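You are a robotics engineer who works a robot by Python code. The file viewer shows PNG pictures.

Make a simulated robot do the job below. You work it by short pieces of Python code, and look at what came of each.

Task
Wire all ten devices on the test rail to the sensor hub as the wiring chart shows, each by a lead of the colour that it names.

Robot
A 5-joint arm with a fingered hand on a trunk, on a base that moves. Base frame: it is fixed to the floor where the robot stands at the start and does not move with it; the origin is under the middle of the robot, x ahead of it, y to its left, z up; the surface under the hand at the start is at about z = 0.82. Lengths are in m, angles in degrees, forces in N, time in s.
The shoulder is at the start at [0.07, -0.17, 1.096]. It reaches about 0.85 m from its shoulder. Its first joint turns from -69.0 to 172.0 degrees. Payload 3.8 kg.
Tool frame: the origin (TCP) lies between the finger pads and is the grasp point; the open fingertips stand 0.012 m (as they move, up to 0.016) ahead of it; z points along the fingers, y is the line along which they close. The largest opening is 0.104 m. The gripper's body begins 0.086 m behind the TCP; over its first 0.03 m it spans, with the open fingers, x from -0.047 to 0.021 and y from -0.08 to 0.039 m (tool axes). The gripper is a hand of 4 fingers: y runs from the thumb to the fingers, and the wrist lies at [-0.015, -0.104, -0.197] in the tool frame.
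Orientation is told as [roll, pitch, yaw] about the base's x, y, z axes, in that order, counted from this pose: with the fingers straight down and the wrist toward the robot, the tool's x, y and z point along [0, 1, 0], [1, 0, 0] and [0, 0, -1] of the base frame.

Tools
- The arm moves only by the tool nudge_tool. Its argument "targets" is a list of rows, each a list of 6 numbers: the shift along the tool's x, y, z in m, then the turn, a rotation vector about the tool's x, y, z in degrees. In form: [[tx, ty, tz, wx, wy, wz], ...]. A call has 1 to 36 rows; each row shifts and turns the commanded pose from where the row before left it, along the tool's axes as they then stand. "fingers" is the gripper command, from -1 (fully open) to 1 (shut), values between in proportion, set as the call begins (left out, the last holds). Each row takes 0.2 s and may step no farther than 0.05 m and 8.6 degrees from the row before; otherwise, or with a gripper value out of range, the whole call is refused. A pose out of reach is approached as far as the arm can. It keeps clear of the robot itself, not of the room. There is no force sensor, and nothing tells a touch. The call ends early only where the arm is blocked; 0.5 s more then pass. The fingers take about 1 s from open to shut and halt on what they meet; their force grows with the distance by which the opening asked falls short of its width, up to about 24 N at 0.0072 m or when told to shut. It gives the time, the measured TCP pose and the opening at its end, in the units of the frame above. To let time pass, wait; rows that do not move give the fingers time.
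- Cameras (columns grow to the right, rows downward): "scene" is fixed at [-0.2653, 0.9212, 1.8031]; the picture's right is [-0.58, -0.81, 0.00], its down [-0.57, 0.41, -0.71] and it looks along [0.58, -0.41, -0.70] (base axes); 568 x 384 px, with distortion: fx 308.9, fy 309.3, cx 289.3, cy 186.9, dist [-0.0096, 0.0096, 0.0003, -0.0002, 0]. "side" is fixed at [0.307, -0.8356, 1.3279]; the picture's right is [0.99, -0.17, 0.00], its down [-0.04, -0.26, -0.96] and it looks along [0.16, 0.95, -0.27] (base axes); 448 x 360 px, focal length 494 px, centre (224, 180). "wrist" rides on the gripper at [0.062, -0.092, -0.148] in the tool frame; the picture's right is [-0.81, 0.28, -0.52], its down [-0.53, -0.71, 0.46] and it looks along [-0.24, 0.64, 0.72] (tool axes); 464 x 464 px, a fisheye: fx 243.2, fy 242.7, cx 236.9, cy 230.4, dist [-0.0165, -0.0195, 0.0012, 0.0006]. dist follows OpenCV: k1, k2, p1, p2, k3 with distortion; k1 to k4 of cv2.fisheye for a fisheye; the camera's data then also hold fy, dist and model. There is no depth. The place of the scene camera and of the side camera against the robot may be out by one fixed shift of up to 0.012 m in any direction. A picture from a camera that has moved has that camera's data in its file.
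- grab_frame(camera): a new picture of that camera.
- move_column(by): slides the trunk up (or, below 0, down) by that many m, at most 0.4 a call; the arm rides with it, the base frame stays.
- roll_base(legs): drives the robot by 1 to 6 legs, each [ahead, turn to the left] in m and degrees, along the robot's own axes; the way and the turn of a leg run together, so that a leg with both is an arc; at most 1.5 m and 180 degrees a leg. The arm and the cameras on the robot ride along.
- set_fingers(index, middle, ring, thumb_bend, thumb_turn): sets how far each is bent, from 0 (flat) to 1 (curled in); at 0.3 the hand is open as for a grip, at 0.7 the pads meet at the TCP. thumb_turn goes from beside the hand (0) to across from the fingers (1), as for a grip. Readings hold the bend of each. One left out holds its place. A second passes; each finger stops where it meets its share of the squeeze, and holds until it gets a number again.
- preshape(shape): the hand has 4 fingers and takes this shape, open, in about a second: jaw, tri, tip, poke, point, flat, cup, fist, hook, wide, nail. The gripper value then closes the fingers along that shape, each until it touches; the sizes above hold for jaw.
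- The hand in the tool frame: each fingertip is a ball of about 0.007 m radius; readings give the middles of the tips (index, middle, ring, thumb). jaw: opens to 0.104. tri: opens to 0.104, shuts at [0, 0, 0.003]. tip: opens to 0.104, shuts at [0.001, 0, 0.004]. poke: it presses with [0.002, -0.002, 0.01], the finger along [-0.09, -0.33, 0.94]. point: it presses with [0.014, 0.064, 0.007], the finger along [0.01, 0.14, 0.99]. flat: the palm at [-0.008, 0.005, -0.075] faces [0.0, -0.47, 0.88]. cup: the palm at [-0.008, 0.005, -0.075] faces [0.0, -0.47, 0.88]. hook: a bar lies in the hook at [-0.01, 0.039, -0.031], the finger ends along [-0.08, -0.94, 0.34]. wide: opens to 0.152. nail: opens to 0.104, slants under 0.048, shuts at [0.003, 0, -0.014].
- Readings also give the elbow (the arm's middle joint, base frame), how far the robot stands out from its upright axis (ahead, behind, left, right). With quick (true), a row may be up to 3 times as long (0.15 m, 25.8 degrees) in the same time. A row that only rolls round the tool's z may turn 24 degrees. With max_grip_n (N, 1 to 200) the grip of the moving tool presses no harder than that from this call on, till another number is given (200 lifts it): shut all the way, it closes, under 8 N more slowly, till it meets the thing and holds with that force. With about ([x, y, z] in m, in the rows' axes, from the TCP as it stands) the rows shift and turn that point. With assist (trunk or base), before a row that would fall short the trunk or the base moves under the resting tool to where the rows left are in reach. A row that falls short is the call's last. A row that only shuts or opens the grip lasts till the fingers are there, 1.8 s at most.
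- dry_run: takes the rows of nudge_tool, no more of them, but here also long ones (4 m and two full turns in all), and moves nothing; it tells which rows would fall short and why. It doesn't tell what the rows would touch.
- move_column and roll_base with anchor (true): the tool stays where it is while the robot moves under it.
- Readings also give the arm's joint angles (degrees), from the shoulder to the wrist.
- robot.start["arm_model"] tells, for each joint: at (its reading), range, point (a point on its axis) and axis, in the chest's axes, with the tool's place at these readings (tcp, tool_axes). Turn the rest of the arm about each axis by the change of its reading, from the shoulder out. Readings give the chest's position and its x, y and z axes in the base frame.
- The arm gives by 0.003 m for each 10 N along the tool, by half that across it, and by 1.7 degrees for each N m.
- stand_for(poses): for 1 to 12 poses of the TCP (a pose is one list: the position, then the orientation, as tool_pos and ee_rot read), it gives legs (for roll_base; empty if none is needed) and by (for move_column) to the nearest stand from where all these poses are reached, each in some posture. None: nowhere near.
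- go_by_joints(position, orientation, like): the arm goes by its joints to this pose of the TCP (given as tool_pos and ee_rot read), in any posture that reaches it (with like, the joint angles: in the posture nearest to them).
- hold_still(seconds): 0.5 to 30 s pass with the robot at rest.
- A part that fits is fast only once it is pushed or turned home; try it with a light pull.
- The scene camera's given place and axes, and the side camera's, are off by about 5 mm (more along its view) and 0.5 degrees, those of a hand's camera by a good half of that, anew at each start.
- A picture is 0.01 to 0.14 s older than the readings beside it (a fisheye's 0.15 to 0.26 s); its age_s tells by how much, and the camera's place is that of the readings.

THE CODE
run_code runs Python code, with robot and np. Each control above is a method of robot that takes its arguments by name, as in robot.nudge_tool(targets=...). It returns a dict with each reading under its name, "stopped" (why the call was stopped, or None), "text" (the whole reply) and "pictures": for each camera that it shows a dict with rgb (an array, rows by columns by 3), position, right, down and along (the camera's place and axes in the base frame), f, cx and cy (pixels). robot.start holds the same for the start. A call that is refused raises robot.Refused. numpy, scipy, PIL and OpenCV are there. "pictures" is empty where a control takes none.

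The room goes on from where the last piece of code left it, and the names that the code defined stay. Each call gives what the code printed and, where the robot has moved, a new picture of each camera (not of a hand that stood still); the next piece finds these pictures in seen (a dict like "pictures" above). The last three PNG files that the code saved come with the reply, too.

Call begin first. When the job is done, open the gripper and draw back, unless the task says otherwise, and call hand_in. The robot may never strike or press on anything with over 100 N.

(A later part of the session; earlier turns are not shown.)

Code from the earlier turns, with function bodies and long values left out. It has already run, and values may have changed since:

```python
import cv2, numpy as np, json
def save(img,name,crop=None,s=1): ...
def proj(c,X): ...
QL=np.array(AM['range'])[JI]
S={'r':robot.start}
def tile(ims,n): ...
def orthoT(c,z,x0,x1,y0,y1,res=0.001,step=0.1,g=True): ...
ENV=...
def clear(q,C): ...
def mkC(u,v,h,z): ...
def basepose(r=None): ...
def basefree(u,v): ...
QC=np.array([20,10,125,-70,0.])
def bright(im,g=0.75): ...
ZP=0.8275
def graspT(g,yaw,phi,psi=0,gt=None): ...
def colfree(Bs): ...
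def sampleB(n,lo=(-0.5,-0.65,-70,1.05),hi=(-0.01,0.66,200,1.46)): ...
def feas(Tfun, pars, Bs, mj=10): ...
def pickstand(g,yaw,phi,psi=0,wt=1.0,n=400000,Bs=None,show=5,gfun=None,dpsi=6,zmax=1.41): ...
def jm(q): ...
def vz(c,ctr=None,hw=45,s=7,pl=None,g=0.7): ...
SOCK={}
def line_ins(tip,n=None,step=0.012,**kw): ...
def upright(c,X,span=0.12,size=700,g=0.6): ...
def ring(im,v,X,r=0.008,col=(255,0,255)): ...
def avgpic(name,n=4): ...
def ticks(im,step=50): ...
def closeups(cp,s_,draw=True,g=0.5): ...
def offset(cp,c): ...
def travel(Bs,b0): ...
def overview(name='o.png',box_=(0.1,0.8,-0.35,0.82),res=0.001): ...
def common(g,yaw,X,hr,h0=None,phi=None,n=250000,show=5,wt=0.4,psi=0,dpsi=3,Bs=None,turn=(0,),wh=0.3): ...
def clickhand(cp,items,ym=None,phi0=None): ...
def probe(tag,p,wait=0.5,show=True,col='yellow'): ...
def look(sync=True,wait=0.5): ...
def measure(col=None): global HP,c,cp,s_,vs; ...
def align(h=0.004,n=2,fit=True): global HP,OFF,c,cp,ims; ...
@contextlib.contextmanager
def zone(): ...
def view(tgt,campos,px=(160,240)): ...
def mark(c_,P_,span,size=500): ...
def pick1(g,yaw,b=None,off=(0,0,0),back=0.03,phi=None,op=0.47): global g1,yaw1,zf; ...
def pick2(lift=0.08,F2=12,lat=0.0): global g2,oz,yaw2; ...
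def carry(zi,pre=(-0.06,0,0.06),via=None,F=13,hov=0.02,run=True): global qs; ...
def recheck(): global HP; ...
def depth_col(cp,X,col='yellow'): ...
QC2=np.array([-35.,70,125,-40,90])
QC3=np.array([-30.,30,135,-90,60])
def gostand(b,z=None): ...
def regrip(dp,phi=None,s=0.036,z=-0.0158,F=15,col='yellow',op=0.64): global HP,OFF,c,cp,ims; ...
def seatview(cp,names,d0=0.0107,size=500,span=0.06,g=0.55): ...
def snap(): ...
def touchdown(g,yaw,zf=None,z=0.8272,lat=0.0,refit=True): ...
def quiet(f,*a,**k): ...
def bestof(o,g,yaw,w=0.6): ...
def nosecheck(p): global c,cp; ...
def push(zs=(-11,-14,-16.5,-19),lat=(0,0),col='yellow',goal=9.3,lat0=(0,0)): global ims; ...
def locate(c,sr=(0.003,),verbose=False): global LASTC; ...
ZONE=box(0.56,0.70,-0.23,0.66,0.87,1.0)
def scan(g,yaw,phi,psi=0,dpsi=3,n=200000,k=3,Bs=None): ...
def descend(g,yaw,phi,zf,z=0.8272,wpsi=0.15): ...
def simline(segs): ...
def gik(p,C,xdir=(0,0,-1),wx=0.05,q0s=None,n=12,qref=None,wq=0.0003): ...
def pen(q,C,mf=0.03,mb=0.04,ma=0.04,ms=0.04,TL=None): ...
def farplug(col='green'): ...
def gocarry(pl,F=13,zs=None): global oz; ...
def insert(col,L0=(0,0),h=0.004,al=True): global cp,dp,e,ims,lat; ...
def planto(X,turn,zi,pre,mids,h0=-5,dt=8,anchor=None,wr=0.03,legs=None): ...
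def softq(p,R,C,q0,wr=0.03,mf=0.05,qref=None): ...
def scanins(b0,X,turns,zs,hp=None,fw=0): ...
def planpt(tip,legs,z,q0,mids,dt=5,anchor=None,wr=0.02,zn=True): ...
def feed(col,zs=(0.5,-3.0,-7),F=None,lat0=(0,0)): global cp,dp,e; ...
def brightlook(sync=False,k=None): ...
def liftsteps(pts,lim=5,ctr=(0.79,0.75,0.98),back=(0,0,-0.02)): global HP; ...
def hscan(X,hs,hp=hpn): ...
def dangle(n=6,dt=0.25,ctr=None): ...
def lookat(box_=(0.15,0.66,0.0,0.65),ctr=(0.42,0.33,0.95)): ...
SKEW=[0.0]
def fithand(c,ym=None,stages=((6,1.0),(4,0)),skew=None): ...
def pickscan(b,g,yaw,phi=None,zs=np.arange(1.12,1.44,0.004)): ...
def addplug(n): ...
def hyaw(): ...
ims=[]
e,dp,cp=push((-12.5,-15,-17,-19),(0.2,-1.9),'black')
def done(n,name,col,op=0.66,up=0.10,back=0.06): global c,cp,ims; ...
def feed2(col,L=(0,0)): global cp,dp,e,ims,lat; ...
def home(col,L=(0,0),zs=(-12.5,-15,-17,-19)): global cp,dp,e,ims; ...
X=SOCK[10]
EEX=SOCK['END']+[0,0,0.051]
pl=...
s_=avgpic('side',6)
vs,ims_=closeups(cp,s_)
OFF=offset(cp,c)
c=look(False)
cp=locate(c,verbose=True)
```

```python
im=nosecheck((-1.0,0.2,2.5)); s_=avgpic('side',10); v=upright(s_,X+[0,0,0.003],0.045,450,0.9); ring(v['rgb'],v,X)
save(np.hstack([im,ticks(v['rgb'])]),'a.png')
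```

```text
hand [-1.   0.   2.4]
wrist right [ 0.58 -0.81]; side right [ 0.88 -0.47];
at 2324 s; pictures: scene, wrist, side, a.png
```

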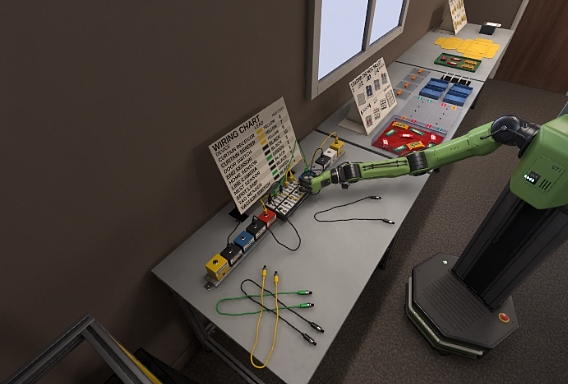

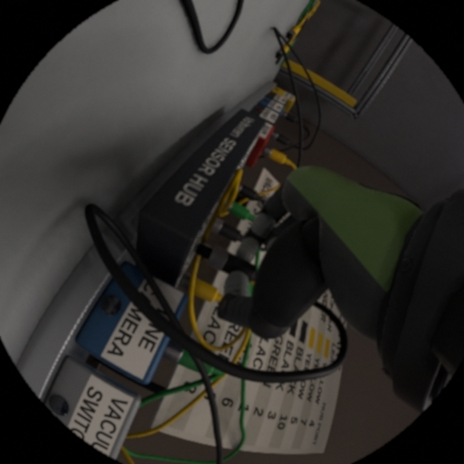

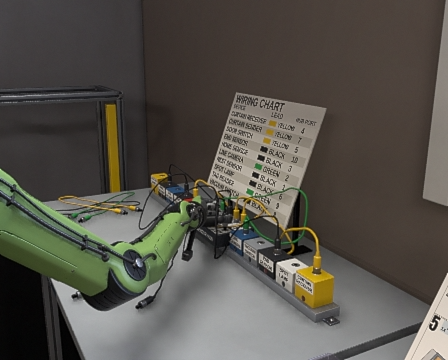

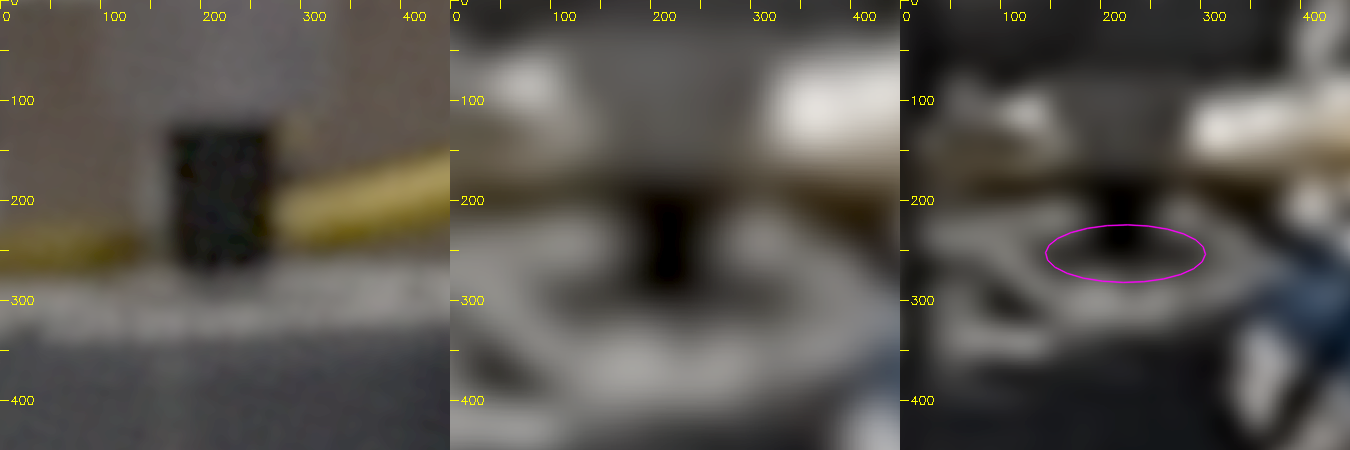

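```python
L=(-0.8,0.1); feed2('black',L)
ft=np.array(S['r']['fingertips'])
if dp>4.5 and abs(ft[0,0]-ft[3,0])<0.004: home('black',L)
```

```text
in (np.float64(-0.8), np.float64(0.1), 0.5) hand [-0.3 -0.2  0.7] depth -0.5 open 0.0087 [0.0033, 0.0106, -0.0121] [0.0033, -0.0146, -0.0155]
in (np.float64(-0.8), np.float64(0.1), -3) hand [-0.8 -0.  -2. ] depth 1.5 open 0.0087 [0.0033, 0.0106, -0.0121] [0.0028, -0.013, -0.0159]
in (-0.8, -0.3, -6.5) hand [-1.3  0.2 -4.4] depth 3.7 open 0.0081 [0.0033, 0.0106, -0.0121] [0.0015, -0.0125, -0.0157]
in (-0.5, -0.9, -9.5) hand [-1.8 -0.1 -5.5] depth 4.3 open 0.0081 [0.0033, 0.0106, -0.0121] [0.0015, -0.0125, -0.0157]
at 2328 s; pictures: scene, wrist, side, a.png
```

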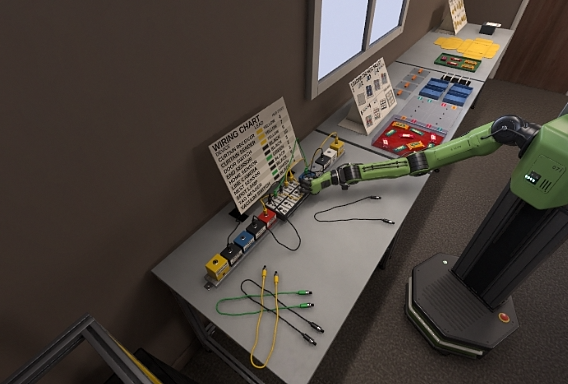

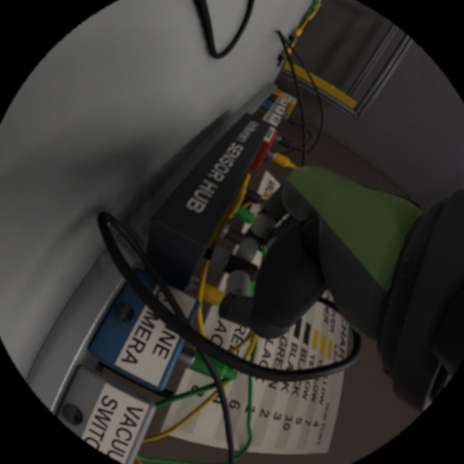

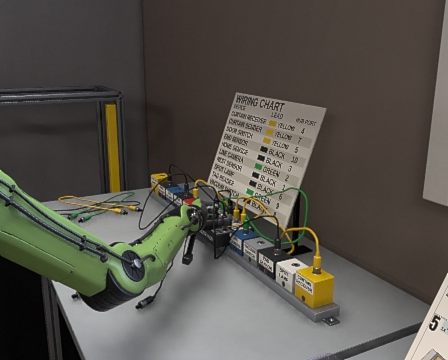

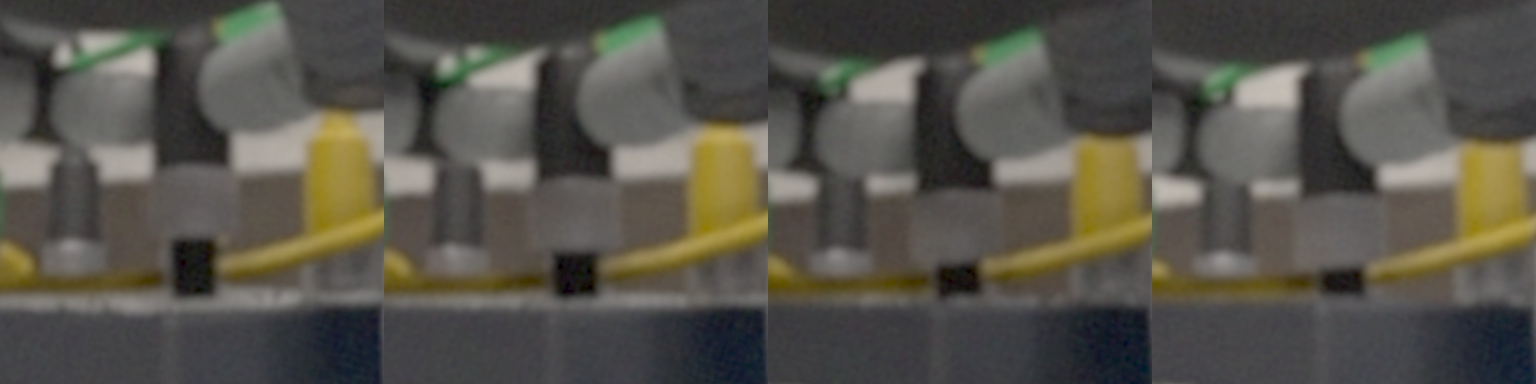

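```python
import inspect
home('black',L)
```

```text
push (0.1, -1.2, -12.5) hand [-1.2 -0.2 -6.3] depth 5.0 open 0.0081 [0.0037, 0.0099, -0.0131] [0.0015, -0.0125, -0.0157]
push (0.3, -1.0, -15) hand [-1.6  0.7 -7.5] depth 5.8 open 0.0082 [0.0037, 0.0099, -0.0131] [0.0028, -0.0135, -0.0165]
push (0.8, -1.4, -17) hand [ -0.7  -0.4 -11. ] depth 9.9 open 0.0082 [0.0034, 0.0112, -0.0126] [0.0028, -0.0135, -0.0165]
at 2332 s; pictures: scene, wrist, side, a.png
```

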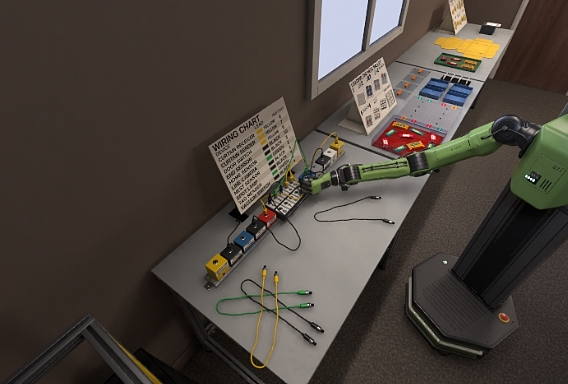

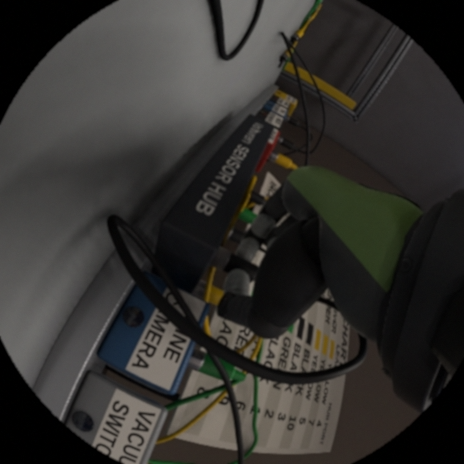

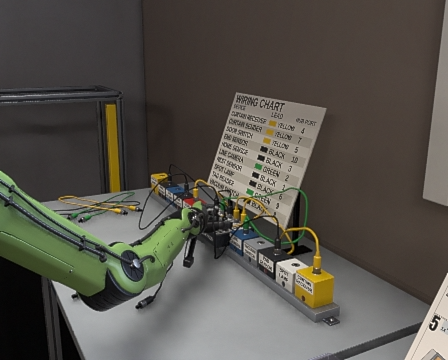

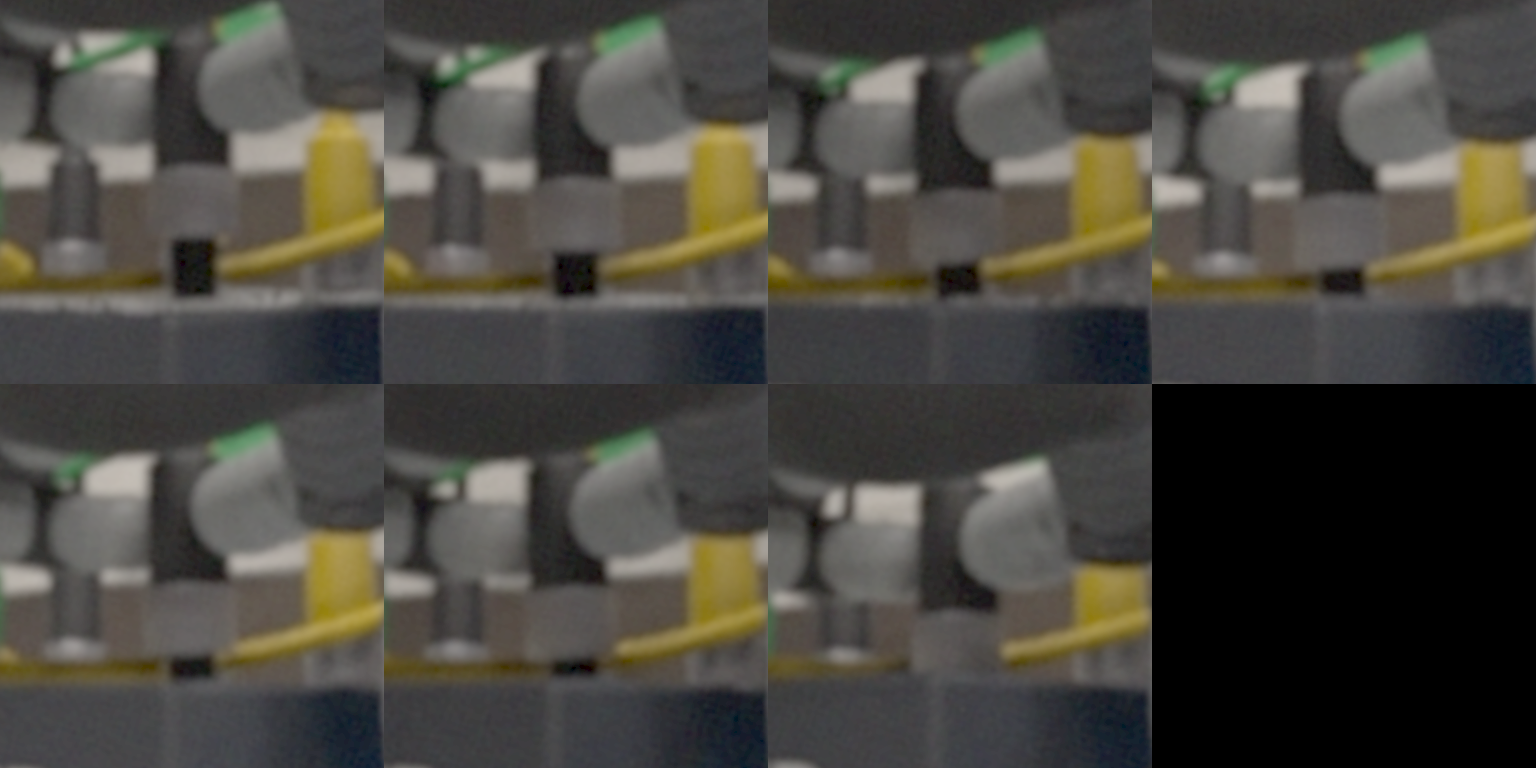

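```python
ims=[]
e,dp,cp=probe('push',(0.6,-1.2,-18.5),col='black')
done(10,'black R','black',op=0.62,up=0.12,back=0.07)
```

```text
push (0.6, -1.2, -18.5) hand [ -0.7  -0.2 -11.2] depth 9.9 open 0.0083 [0.0036, 0.0102, -0.0127] [0.0028, -0.0135, -0.0165]
pull (0, 0, np.float64(-7.8)) hand [-0.1 -0.2 -8.8] depth 9.9 open 0.0081 [0.0032, 0.0103, -0.0129] [0.0046, -0.0137, -0.0151]
open 0.0204 tips [[0.0038, 0.0168, -0.0141], [-0.0093, -0.0042, -0.0502]] [0.0031, -0.017, -0.015]
depth open 9.7
softline end [ 16.  38.  84. -29. -47.] [0.507 0.14  0.916] x [-0.23 -0.07 -0.97] z [ 0.97  0.1  -0.23] clear 0.038 self 0.178 f 0.047
final depth 10.4
at 2342 s; pictures: scene, wrist, side, a.png
```

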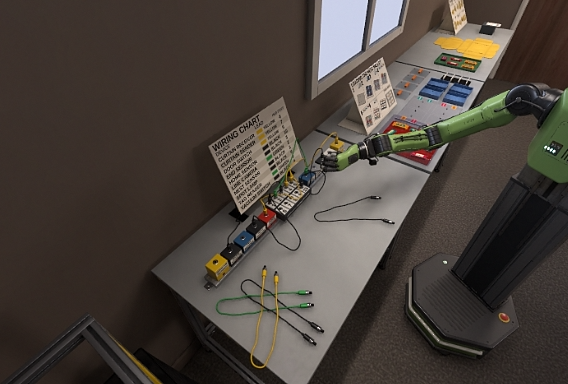

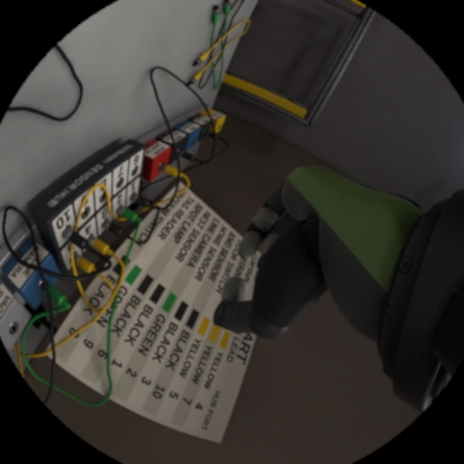

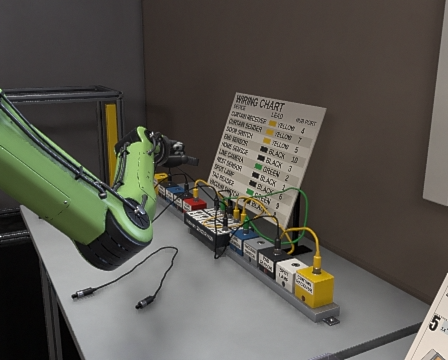

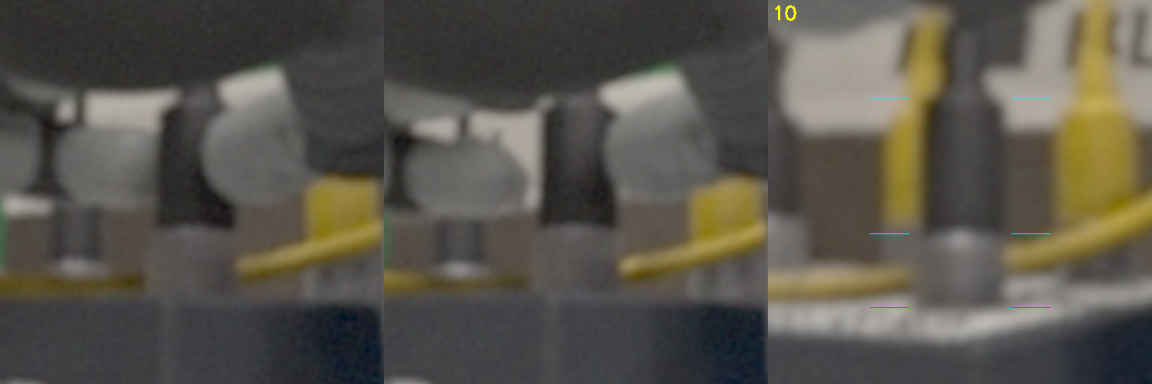

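```python
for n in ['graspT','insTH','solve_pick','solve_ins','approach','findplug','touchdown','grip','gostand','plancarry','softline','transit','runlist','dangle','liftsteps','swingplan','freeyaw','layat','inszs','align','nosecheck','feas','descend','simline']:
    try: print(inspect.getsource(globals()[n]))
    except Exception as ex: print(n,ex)
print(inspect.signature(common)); print(ENV.keys()); print(ZONE)
overview();
```

```text
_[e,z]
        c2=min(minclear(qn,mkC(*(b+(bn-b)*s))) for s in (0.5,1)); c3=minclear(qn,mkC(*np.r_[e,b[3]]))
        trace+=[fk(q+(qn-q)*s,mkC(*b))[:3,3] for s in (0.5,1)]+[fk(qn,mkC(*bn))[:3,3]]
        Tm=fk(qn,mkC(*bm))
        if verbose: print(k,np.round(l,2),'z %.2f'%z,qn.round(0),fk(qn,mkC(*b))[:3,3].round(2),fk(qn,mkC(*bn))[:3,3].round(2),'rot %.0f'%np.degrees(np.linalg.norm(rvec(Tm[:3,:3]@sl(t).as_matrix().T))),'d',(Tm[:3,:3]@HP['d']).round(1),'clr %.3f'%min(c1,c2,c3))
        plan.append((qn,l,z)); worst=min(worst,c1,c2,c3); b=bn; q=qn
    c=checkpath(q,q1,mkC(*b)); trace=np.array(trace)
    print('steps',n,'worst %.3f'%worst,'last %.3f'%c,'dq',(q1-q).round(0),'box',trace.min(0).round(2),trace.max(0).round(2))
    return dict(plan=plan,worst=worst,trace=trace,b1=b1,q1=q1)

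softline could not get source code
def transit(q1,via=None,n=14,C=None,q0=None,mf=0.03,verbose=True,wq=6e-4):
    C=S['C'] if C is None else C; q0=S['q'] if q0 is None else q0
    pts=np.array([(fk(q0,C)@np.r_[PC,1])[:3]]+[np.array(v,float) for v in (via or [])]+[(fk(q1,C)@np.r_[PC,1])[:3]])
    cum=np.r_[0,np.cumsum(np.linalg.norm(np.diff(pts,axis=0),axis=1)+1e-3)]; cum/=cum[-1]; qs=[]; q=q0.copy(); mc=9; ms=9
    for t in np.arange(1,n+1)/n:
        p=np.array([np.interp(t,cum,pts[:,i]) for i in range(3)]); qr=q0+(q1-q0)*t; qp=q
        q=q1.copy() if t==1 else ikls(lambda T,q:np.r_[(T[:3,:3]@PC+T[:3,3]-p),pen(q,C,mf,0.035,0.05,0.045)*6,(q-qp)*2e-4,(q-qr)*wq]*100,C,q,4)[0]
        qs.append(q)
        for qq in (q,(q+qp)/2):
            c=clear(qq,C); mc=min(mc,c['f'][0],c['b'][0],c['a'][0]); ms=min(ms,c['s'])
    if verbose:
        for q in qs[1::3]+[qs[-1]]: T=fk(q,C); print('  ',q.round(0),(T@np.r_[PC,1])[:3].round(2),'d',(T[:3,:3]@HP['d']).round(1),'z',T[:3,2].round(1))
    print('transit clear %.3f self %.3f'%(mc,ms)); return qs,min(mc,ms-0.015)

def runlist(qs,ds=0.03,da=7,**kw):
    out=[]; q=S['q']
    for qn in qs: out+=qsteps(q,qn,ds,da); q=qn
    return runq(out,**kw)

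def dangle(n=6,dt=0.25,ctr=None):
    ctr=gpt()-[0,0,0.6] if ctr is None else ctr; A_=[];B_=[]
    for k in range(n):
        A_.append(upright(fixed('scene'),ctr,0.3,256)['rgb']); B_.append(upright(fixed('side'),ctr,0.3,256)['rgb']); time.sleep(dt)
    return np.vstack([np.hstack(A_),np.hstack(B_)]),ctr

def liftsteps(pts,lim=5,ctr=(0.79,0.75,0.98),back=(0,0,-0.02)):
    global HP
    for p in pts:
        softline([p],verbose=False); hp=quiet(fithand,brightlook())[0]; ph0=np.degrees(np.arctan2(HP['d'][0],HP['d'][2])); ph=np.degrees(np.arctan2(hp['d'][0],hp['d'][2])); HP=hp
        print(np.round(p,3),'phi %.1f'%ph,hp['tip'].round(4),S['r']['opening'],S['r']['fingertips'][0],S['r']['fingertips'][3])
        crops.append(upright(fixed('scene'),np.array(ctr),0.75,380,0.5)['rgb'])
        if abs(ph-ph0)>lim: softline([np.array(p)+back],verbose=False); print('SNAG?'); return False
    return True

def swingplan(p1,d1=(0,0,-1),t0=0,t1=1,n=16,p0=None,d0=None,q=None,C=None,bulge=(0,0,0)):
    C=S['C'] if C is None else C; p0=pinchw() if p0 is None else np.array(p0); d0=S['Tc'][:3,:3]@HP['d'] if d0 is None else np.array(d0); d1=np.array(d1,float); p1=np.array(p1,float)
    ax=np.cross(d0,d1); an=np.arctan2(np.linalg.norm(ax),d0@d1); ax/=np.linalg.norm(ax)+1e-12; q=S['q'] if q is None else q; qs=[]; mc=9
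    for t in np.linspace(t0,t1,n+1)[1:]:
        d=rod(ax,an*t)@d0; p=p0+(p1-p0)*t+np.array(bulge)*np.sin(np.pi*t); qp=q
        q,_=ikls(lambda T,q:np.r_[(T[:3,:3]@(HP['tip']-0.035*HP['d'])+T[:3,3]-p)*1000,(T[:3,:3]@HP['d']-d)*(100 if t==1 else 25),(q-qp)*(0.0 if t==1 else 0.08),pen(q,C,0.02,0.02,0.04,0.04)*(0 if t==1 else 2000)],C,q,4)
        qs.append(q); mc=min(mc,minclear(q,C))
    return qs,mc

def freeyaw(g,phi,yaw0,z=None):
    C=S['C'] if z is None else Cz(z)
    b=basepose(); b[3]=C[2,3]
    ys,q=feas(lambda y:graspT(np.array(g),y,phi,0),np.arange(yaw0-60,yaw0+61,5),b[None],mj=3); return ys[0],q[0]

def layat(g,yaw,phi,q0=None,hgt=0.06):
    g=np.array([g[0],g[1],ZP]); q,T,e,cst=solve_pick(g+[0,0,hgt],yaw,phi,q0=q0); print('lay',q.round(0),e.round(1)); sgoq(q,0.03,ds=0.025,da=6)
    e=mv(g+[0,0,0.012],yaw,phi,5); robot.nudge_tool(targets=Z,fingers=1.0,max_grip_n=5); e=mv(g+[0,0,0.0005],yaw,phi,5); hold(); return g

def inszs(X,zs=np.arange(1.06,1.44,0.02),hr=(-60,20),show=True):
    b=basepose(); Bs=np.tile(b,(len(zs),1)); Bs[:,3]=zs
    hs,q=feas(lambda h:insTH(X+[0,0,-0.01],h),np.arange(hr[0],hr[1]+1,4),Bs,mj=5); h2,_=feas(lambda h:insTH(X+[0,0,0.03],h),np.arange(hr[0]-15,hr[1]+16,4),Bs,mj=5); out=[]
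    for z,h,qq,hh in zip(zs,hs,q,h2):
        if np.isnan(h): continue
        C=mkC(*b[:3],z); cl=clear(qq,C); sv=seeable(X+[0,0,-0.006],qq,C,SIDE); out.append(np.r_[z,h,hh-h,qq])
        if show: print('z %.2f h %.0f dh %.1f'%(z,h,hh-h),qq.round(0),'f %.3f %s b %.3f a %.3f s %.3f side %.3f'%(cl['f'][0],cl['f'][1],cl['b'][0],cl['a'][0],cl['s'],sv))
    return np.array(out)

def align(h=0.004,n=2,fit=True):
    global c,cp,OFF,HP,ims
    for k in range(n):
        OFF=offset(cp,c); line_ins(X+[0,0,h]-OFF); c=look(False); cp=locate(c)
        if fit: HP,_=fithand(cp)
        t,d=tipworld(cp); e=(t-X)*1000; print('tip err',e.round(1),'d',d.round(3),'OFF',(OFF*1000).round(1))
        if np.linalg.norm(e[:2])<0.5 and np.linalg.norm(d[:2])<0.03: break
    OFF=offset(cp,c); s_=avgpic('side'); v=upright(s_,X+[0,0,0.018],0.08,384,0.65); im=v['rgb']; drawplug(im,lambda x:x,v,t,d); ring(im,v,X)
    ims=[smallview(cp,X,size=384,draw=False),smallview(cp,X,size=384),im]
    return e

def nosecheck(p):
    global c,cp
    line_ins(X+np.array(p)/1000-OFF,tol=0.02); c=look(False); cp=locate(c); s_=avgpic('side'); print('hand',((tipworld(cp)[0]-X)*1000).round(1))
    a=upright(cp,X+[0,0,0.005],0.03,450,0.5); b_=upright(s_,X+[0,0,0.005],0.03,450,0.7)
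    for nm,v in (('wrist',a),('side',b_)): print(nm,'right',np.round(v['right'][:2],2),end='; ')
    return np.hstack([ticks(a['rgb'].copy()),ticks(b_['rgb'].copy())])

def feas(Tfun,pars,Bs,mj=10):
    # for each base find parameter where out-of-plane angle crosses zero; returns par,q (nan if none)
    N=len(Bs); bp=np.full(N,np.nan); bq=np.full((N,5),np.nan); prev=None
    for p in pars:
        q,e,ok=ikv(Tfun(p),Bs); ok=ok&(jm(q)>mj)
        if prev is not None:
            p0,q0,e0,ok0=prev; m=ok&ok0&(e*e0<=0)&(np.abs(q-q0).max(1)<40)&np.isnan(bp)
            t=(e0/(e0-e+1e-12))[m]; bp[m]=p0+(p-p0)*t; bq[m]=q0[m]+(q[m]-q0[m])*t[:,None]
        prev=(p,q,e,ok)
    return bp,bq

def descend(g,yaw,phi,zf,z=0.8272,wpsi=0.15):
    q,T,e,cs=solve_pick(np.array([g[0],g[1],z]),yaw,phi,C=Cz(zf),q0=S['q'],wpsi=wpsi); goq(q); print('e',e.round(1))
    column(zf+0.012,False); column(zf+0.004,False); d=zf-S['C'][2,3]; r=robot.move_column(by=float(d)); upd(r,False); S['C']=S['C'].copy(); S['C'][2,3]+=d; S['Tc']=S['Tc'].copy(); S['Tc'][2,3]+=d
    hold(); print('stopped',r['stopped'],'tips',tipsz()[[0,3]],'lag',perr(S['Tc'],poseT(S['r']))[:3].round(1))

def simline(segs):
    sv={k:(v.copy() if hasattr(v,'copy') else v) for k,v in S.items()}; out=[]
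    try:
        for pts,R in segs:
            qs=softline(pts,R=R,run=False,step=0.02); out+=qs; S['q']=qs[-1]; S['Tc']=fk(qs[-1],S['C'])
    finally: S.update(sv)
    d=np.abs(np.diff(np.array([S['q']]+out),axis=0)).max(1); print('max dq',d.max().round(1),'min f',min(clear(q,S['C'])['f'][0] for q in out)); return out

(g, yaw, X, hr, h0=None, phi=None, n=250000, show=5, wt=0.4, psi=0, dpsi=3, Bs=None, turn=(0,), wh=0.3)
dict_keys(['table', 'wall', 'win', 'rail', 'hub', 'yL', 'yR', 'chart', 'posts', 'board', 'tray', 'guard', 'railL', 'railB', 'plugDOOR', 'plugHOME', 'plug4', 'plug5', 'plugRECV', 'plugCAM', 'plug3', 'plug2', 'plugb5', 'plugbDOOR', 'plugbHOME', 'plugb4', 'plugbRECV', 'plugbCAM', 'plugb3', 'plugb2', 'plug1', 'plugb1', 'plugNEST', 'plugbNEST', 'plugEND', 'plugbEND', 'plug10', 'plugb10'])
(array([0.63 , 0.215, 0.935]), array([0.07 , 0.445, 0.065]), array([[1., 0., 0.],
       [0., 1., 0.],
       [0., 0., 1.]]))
at 2342 s; pictures: o.png
```

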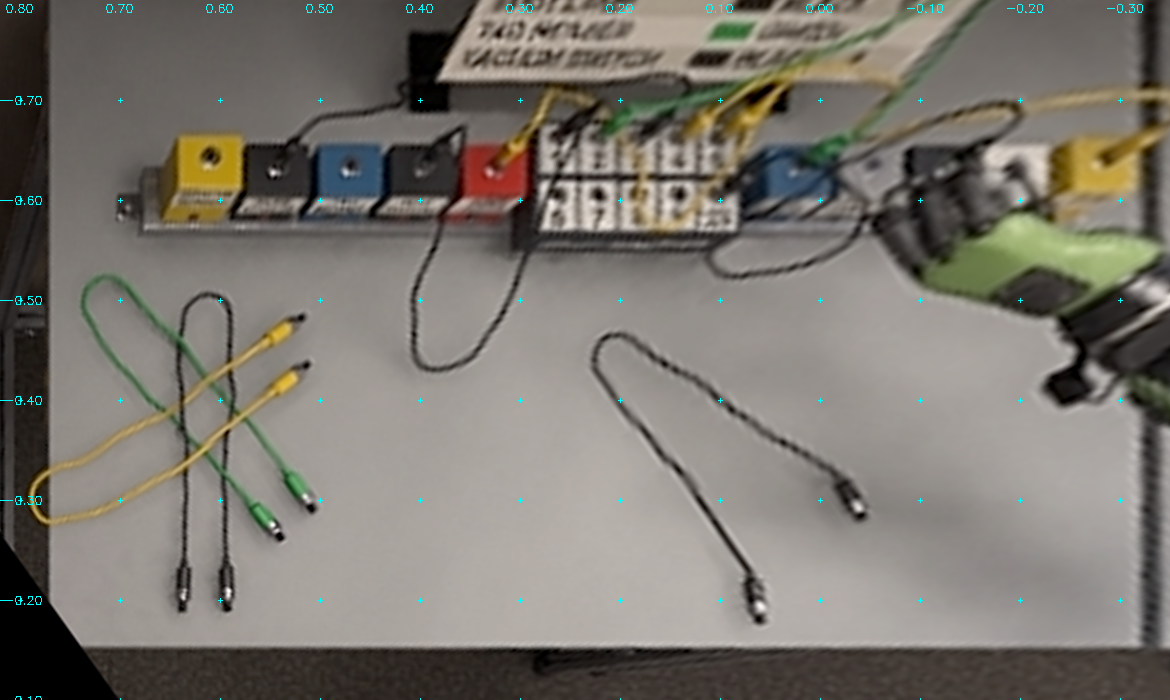

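```python
ENV0=dict(ENV)
for n,pres in ((9,[7]),(9,[8]),(8,[9]),(8,[7,9]),(7,[]),(6,[7]),('VAC',[]),('SPOT',[]),('TAG',[]),('SENDER',[])):
    for p in pres: addplug(p)
    print('PORT',n,'with',pres); hscan(SOCK[n],(-45,-30,-15,0,15))
    for k in list(ENV):
        if k not in ENV0: ENV.pop(k)
```

```text
PORT 9 with [7]
h -45 ['plug10 14.2(f2)', 'plugb10 18.9(f2)', 'plug7 6.0(f18)', 'plugb7 6.4(f18)']
h -30 ['plug10 6.8(f2)', 'plugb10 11.5(f2)', 'plug7 8.6(f16)', 'plugb7 11.8(f16)']
h -15 ['plug10 -0.9(f3)', 'plugb10 2.7(f3)', 'plug7 11.1(f16)', 'plugb7 15.3(f16)']
h 0 ['plug10 -9.8(f3)', 'plugb10 -6.5(f3)']
h 15 ['plug10 -10.1(f4)', 'plugb10 -6.7(f4)']
PORT 9 with [8]
h -45 ['plug10 14.2(f2)', 'plugb10 18.9(f2)', 'plug8 2.4(f15)', 'plugb8 -0.7(f25)']
h -30 ['plug10 6.8(f2)', 'plugb10 11.5(f2)', 'plug8 -6.2(f15)', 'plugb8 -2.7(f14)']
h -15 ['plug10 -0.9(f3)', 'plugb10 2.7(f3)', 'plug8 -12.2(f14)', 'plugb8 -8.9(f14)']
h 0 ['plug10 -9.8(f3)', 'plugb10 -6.5(f3)', 'plug8 -8.5(f13)', 'plugb8 -4.8(f13)']
h 15 ['plug10 -10.1(f4)', 'plugb10 -6.7(f4)', 'plug8 0.0(f13)', 'plugb8 4.0(f13)']
PORT 8 with [9]
h -45 ['plug9 14.2(f2)', 'plugb9 18.9(f2)']
h -30 ['plug9 6.8(f2)', 'plugb9 11.5(f2)']
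h -15 ['plug9 -0.9(f3)', 'plugb9 2.7(f3)']
h 0 ['plug9 -9.8(f3)', 'plugb9 -6.5(f3)']
h 15 ['plug10 13.3(f5)', 'plugb10 17.7(f5)', 'plug9 -10.1(f4)', 'plugb9 -6.7(f4)']
PORT 8 with [7, 9]
h -45 ['plug7 2.4(f15)', 'plugb7 -0.7(f25)', 'plug9 14.2(f2)', 'plugb9 18.9(f2)']
h -30 ['plug7 -6.2(f15)', 'plugb7 -2.7(f14)', 'plug9 6.8(f2)', 'plugb9 11.5(f2)']
h -15 ['plug7 -12.2(f14)', 'plugb7 -8.9(f14)', 'plug9 -0.9(f3)', 'plugb9 2.7(f3)']
h 0 ['plug7 -8.5(f13)', 'plugb7 -4.8(f13)', 'plug9 -9.8(f3)', 'plugb9 -6.5(f3)']
h 15 ['plug10 13.3(f5)', 'plugb10 17.7(f5)', 'plug7 0.0(f13)', 'plugb7 4.0(f13)', 'plug9 -10.1(f4)', 'plugb9 -6.7(f4)']
PORT 7 with []
h -45 []
h -30 []
h -15 []
h 0 []
h 15 []
PORT 6 with [7]
h -45 ['plugDOOR 1.8(f16)', 'plugbDOOR 5.6(f16)', 'plug7 14.2(f2)', 'plugb7 18.9(f2)']
h -30 ['plugDOOR 8.1(f16)', 'plugbDOOR 12.6(f16)', 'plug7 6.8(f2)', 'plugb7 11.5(f2)']
h -15 ['plugDOOR 19.4(f15)', 'plug7 -0.9(f3)', 'plugb7 2.7(f3)']
h 0 ['plug7 -9.8(f3)', 'plugb7 -6.5(f3)']
h 15 ['plug7 -10.1(f4)', 'plugb7 -6.7(f4)']
PORT VAC with []
h -45 ['plugCAM -0.4(f17)', 'plugbCAM 0.5(f17)']
h -30 ['plugCAM 0.4(f16)', 'plugbCAM 3.6(f16)']
h -15 ['plugCAM 3.6(f16)', 'plugbCAM 8.1(f16)']
h 0 ['plugCAM 15.0(f15)', 'plugbCAM 19.6(f15)', 'plugEND 15.6(f4)']
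h 15 ['plugEND 6.0(f5)', 'plugbEND 10.6(f5)']
PORT SPOT with []
h -45 ['yR 9.9(f3)', 'plugEND -0.4(f17)', 'plugbEND 0.5(f17)']
h -30 ['yR 4.3(f3)', 'plugEND 0.4(f16)', 'plugbEND 3.6(f16)']
h -15 ['yR 1.3(f3)', 'plugEND 3.6(f16)', 'plugbEND 8.1(f16)']
h 0 ['yR 0.3(f3)', 'plugRECV 15.6(f4)', 'plugEND 15.0(f15)', 'plugbEND 19.6(f15)']
h 15 ['yR 0.3(f3)', 'plugRECV 6.0(f5)', 'plugbRECV 10.6(f5)']
PORT TAG with []
h -45 ['plugHOME -0.4(f17)', 'plugbHOME 0.5(f17)']
h -30 ['plugHOME 0.4(f16)', 'plugbHOME 3.6(f16)']
h -15 ['plugHOME 3.6(f16)', 'plugbHOME 8.1(f16)']
h 0 ['plugHOME 15.0(f15)', 'plugbHOME 19.6(f15)', 'plugNEST 15.6(f4)']
h 15 ['plugNEST 6.0(f5)', 'plugbNEST 10.6(f5)']
PORT SENDER with []
h -45 ['yL 12.6(f3)']
h -30 ['yL 12.6(f3)']
h -15 ['yL 12.8(f3)']
h 0 ['yL 12.9(f2)', 'plugHOME 16.3(f4)']
h 15 ['yL 12.9(f2)', 'plugHOME 9.4(f5)', 'plugbHOME 10.6(f5)']
at 2342 s; pictures: none, as the robot has not moved
```

```python
s=avgpic('scene',4)
a=bright(orthoT(s,0.826,0.15,0.60,0.40,0.85,0.0005),0.8); save(a,'o.png')
PL={}
for nm,x0 in (('G1',(0.28,0.555,213)),('G2',(0.315,0.52,213)),('Y1',(0.467,0.54,-57)),('Y2',(0.418,0.535,-57)),('L1',(0.215,0.637,180)),('L2',(0.215,0.593,180))):
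    PL[nm]=x0
for phi in (60,70,80):
    print('phi',phi)
    for psi in (-12,12):
        try: o=pickstand(np.array([0.315,0.52,ZP]),211,phi,psi=psi,dpsi=12,n=200000,wt=0.1,show=3)
        except Exception as ex: print('none',ex)
```

```text
phi 60
[[ -0.19   0.18 106.38   1.2  -14.61 -50.98  74.03  42.91  83.92  79.47 -11.57   0.06   0.04]
 [ -0.11   0.08 108.81   1.19 -22.29 -41.03  74.18  54.08  71.73  83.32 -10.96   0.05   0.04]
 [ -0.12   0.13 105.25   1.21 -20.29 -46.12  73.82  58.3   70.53  79.35 -10.81   0.05   0.04]]
[[  -0.11    0.5     8.26    1.35   22.34   32.49  -13.76   45.03 -105.89  -87.2     2.74    0.14    0.03]
 [  -0.11    0.49    8.85    1.38   23.03   33.6   -13.55   37.44  -99.07  -86.47    3.08    0.14    0.02]]
phi 70
[[ -0.15   0.1  105.61   1.22 -14.16 -47.5   77.95  57.49  60.99  78.29 -15.6    0.09   0.05]
 [ -0.17   0.12 103.29   1.21 -13.56 -48.45  79.62  56.11  63.83  78.1  -15.24   0.09   0.05]
 [ -0.21   0.16 103.09   1.2  -13.46 -49.16  78.76  45.97  74.16  76.93 -14.59   0.09   0.05]]
[[  -0.15    0.55    3.63    1.38   22.17   34.55  -12.01   39.54  -95.33  -98.7     0.84    0.15    0.04]
 [  -0.16    0.55    1.77    1.33   20.66   35.31  -13.53   48.28 -105.69  -99.46    1.      0.15    0.04]
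 [  -0.14    0.52    6.3     1.36   22.07   30.78  -12.63   50.3  -101.97  -96.24    1.29    0.15    0.04]]
phi 80
[[ -0.15   0.05 101.05   1.19 -14.28 -43.77  85.79  68.83  44.46  78.2  -19.06   0.11   0.06]
 [ -0.2    0.11 105.22   1.24 -10.06 -49.4   78.26  53.05  56.7   72.4  -13.94   0.12   0.06]
 [ -0.17   0.17 107.22   1.3  -14.33 -49.1   65.73  55.16  55.37  61.41 -13.81   0.11   0.06]]
[[  -0.15    0.56    2.66    1.37   22.62   25.61  -11.65   59.38  -98.64 -107.04    0.95    0.16    0.04]
 [  -0.14    0.55    3.53    1.37   22.26   24.76  -12.18   59.45  -97.85 -106.06    1.09    0.16    0.04]
 [  -0.16    0.59   -1.05    1.39   22.79   32.34  -11.54   42.95  -89.37 -109.65    1.09    0.16    0.04]]
at 2342 s; pictures: o.png
```

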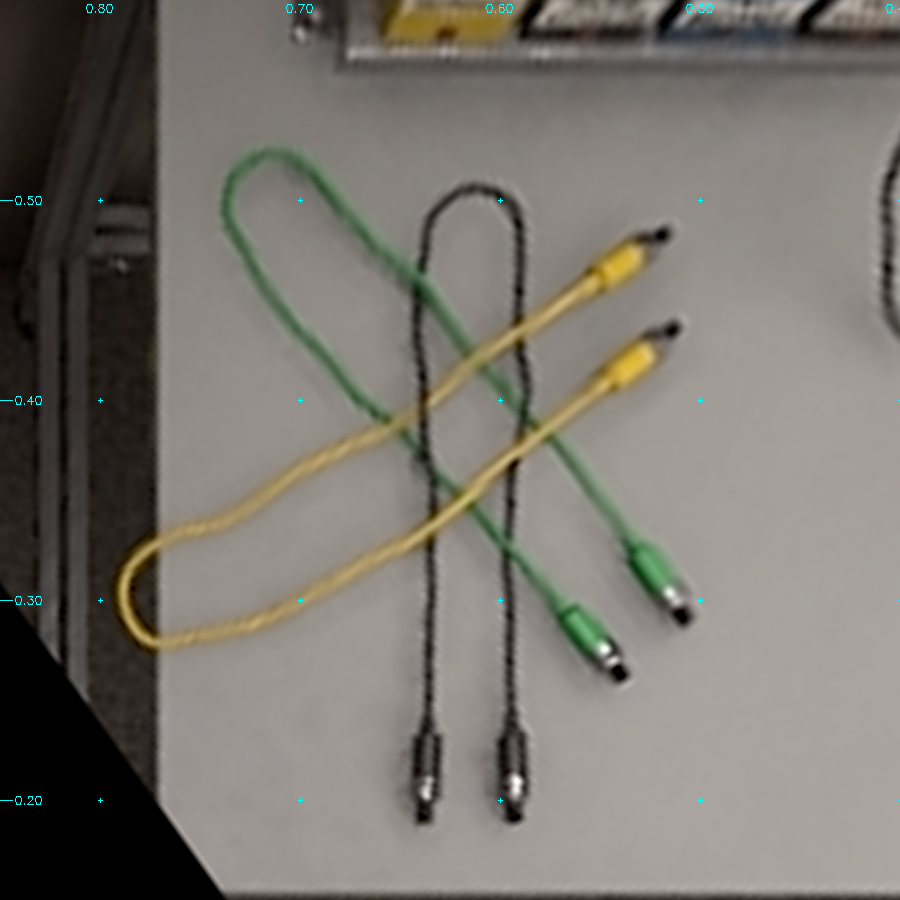

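```python
g=np.array([0.313,0.521,ZP])
Bs=sampleB(400000,lo=(-0.4,-0.25,80,1.1),hi=(-0.03,0.35,135,1.42))
for phi in (66,75):
  for yaw in (205,212):
    ps,q=feas(lambda s:graspT(g,yaw,phi,s),np.linspace(-20,0,11),Bs,mj=8); m=~np.isnan(ps); k=np.argsort(-ps[m]); B_,p_,q_=Bs[m][k],ps[m][k],q[m][k]; n=0
    print('phi',phi,'yaw',yaw,m.sum())
    for j in range(min(400,len(k))):
        c_=clear(q_[j],mkC(*B_[j]))
        if c_['a'][0]>0.045 and c_['s']>0.04:
            print('  ',B_[j].round(2),'psi %.1f'%p_[j],q_[j].round(0),'jm %.0f a %.3f b %.3f s %.3f'%(jm(q_[j][None])[0],c_['a'][0],c_['b'][0],c_['s'])); n+=1
            if n>=4: break
```

```text
phi 66 yaw 205 1083
   [ -0.27   0.19 101.46   1.16] psi -0.2 [-57.  85.  38.  79.  88.] jm 9 a 0.117 b 0.044 s 0.284
   [ -0.22   0.11 114.12   1.19] psi -0.5 [-55.  77.  33.  77.  91.] jm 9 a 0.116 b 0.044 s 0.278
   [ -0.16   0.13 104.83   1.24] psi -0.6 [-56.  83.  62.  54.  89.] jm 10 a 0.116 b 0.044 s 0.283
   [ -0.22   0.16 114.83   1.23] psi -0.7 [-57.  70.  35.  76.  84.] jm 9 a 0.116 b 0.044 s 0.268
phi 66 yaw 212 941
   [ -0.24   0.12 107.2    1.13] psi -0.1 [-57.  88.  33.  85.  90.] jm 9 a 0.113 b 0.044 s 0.285
   [ -0.17   0.09 115.37   1.21] psi -0.8 [-56.  79.  43.  70.  88.] jm 10 a 0.111 b 0.044 s 0.279
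   [ -0.19   0.07 116.69   1.18] psi -0.8 [-55.  80.  35.  78.  90.] jm 10 a 0.111 b 0.044 s 0.280
   [ -0.1    0.09 107.89   1.24] psi -1.0 [-56.  86.  69.  49.  88.] jm 10 a 0.110 b 0.044 s 0.284
phi 75 yaw 205 1377
   [ -0.29   0.13 102.89   1.14] psi -0.0 [-55.  89.  34.  75.  88.] jm 10 a 0.131 b 0.052 s 0.285
   [ -0.21   0.05 117.88   1.21] psi -0.0 [-54.  78.  36.  64.  89.] jm 11 a 0.131 b 0.052 s 0.278
   [ -0.14   0.02 118.13   1.25] psi -0.0 [-54.  78.  51.  49.  90.] jm 12 a 0.131 b 0.052 s 0.279
   [ -0.25   0.11 104.63   1.19] psi -0.1 [-55.  87.  45.  63.  87.] jm 11 a 0.131 b 0.052 s 0.284
phi 75 yaw 212 1374
   [ -0.18   0.05 122.15   1.23] psi -0.3 [-55.  74.  35.  67.  83.] jm 11 a 0.131 b 0.052 s 0.273
   [ -0.18   0.09 108.39   1.23] psi -0.6 [-56.  85.  55.  55.  83.] jm 10 a 0.130 b 0.053 s 0.284
   [ -0.19   0.07 110.95   1.21] psi -1.0 [-56.  84.  48.  61.  83.] jm 10 a 0.129 b 0.053 s 0.283
   [ -0.22   0.08 116.31   1.2 ] psi -1.2 [-55.  78.  34.  72.  82.] jm 10 a 0.129 b 0.053 s 0.278
at 2342 s; pictures: none, as the robot has not moved
```

```python
print(QL.T, QC,QC2,QC3)
yaw=213
Bs=sampleB(500000,lo=(-0.32,-0.15,90,1.12),hi=(-0.03,0.25,135,1.36))
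ps,q=feas(lambda s:graspT(g,yaw,70,s),np.linspace(-5,1,5),Bs,mj=8); m=~np.isnan(ps); B_,p_,q_=Bs[m],ps[m],q[m]
sc=-jm(q_)+0.7*np.abs(p_+1)+0.3*travel(B_,basepose()); k=np.argsort(sc)
for j in k[:10]:
    c_=clear(q_[j],mkC(*B_[j])); print('  ',B_[j].round(3),'psi %.1f'%p_[j],q_[j].round(0),'jm %.0f a %.3f b %.3f s %.3f'%(jm(q_[j][None])[0],c_['a'][0],c_['b'][0],c_['s']),'bf %.3f col %.3f'%(basefree(*B_[j][:2]),colfree(B_[j])[0]))
cand=np.c_[B_,p_,q_][k[:10]]
```

```text
[[ -66.  -23.    2. -115. -172.]
 [ 170.  147.  144.  115.  172.]] [ 20.  10. 125. -70.   0.] [-35.  70. 125. -40.  90.] [-30.  30. 135. -90.  60.]
   [ -0.157   0.009 113.147   1.158] psi -4.5 [-50.  88.  44.  68.  92.] jm 16 a 0.113 b 0.049 s 0.284 bf 0.061 col 0.098
   [ -0.162   0.028 114.648   1.182] psi -3.9 [-52.  84.  43.  68.  89.] jm 14 a 0.114 b 0.049 s 0.283 bf 0.077 col 0.098
   [ -0.117   0.028 111.779   1.206] psi -4.4 [-52.  86.  58.  55.  89.] jm 14 a 0.113 b 0.049 s 0.284 bf 0.043 col 0.063
   [ -0.176   0.042 111.189   1.168] psi -3.8 [-52.  87.  45.  69.  90.] jm 14 a 0.114 b 0.049 s 0.284 bf 0.097 col 0.124
   [ -0.145   0.022 117.255   1.202] psi -3.1 [-53.  82.  44.  65.  89.] jm 13 a 0.116 b 0.049 s 0.282 bf 0.060 col 0.072
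   [ -0.154   0.029 115.527   1.194] psi -3.8 [-52.  83.  44.  67.  89.] jm 14 a 0.114 b 0.049 s 0.282 bf 0.072 col 0.087
   [ -0.187   0.045 111.987   1.162] psi -2.8 [-53.  87.  41.  72.  90.] jm 13 a 0.117 b 0.049 s 0.284 bf 0.107 col 0.132
   [ -0.152   0.033 113.921   1.194] psi -3.7 [-52.  84.  47.  65.  89.] jm 14 a 0.115 b 0.049 s 0.283 bf 0.073 col 0.091
   [ -0.16    0.046 111.35    1.19 ] psi -3.9 [-52.  86.  49.  64.  88.] jm 14 a 0.114 b 0.049 s 0.284 bf 0.087 col 0.107
   [ -0.155   0.032 118.882   1.207] psi -1.9 [-54.  79.  41.  68.  88.] jm 12 a 0.119 b 0.048 s 0.280 bf 0.074 col 0.076
at 2342 s; pictures: none, as the robot has not moved
```

```python
b=pickscan(np.array([-0.165,0.04,114.5]),g,213,phi=70)
b[5:10]=[-35,70,110,0,88]
pick1(g,213,b,phi=70,op=0.52)
c=look(); save(vz(c,proj(c,[0.38,0.6,ZP]),110,4),'a.png')
```

```text
[ -0.16   0.04 114.5 ] z 1.192 psi -1.3 [-54.  84.  45.  67.  89.] jm 12
legs [[0.0, 12.562], [0.258, 0.0], [0.0, 37.086]] clear 0.247 free 0.032 end [ -0.1652   0.0384 114.5   ]
t 2353.1 stop None tcp [-0.0426  0.5664  1.0896] open 0.0208 q [-35.1  69.8 109.8   0.4  87.7] chest [-0.1655  0.0371  1.4597] hd 114.40
open 0.0255 tips [[0.0025, 0.0196, -0.0144], [-0.009, -0.0037, -0.0469]] [0.0022, -0.0196, -0.0153]
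z 1.192 psi -0.8 [-55.  85.  45.  66.  90.]
Traceback (most recent call last):
  File "code346", line 3, in <module>
    pick1(g,213,b,phi=70,op=0.52)
    ~~~~~^^^^^^^^^^^^^^^^^^^^^^^^
  File "code125", line 7, in pick1
    with zone(): zf=approach(g,yaw,phi,0,off=off,back=back)
                    ~~~~~~~~^^^^^^^^^^^^^^^^^^^^^^^^^^^^^^^
  File "code102", line 4, in approach
    armto(g-back*dirv(yaw)+np.array(off),yaw,phi,zf,q0,pmax=25); column(zf+hov,False)
    ~~~~~^^^^^^^^^^^^^^^^^^^^^^^^^^^^^^^^^^^^^^^^^^^^^^^^^^^^^^
  File "code62", line 53, in armto
    if cst>1 or abs(e[0])>pmax: raise Abort('armto q %s e %s cost %.2f'%(q.round(1),e.round(1),cst))
                                ^^^^^^^^^^^^^^^^^^^^^^^^^^^^^^^^^^^^^^^^^^^^^^^^^^^^^^^^^^^^^^^^^^^^
Abort: armto q [-64.   92.8  44.5  58.5  96.5] e [11.6  6.  -2.9] cost 2.14
at 2354 s; pictures: scene, wrist, side
```

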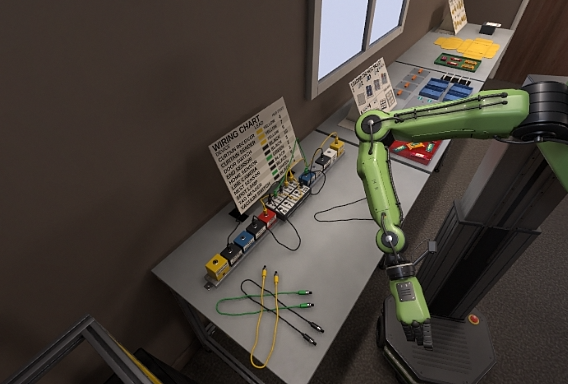

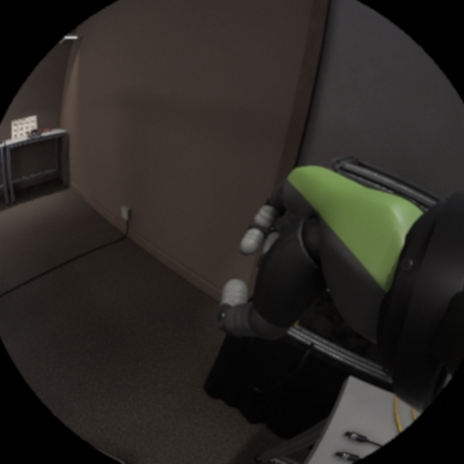

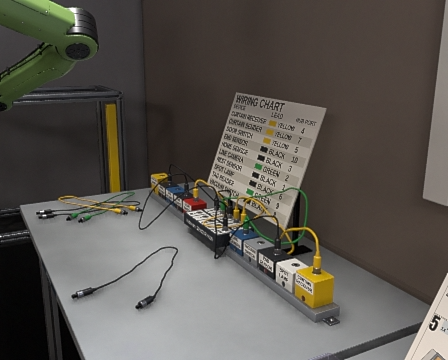

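```python
pick1(g,213,None,phi=70,op=0.52,back=0.010)
c=look(); save(vz(c,proj(c,[0.38,0.6,ZP]),110,4),'a.png')
```

```text
open 0.0255 tips [[0.0025, 0.0196, -0.0144], [-0.009, -0.0037, -0.0469]] [0.0022, -0.0196, -0.0153]
z 1.192 psi -0.6 [-55.  85.  45.  66.  90.]
plug [  0.3054   0.5207 224.7417] rms 13.0
shift [-7.6 -0.3  0. ] 11.7 hover q [-61.  90.  46.  62.  94.] pick q [-64.  93.  48.  65.  87.] [ 8.1  2.5 -1.2] {'f': -0.002, 'b': 0.047, 'a': 0.141, 's': 0.284}
at 2361 s; pictures: scene, wrist, side, p.png, a.png
```

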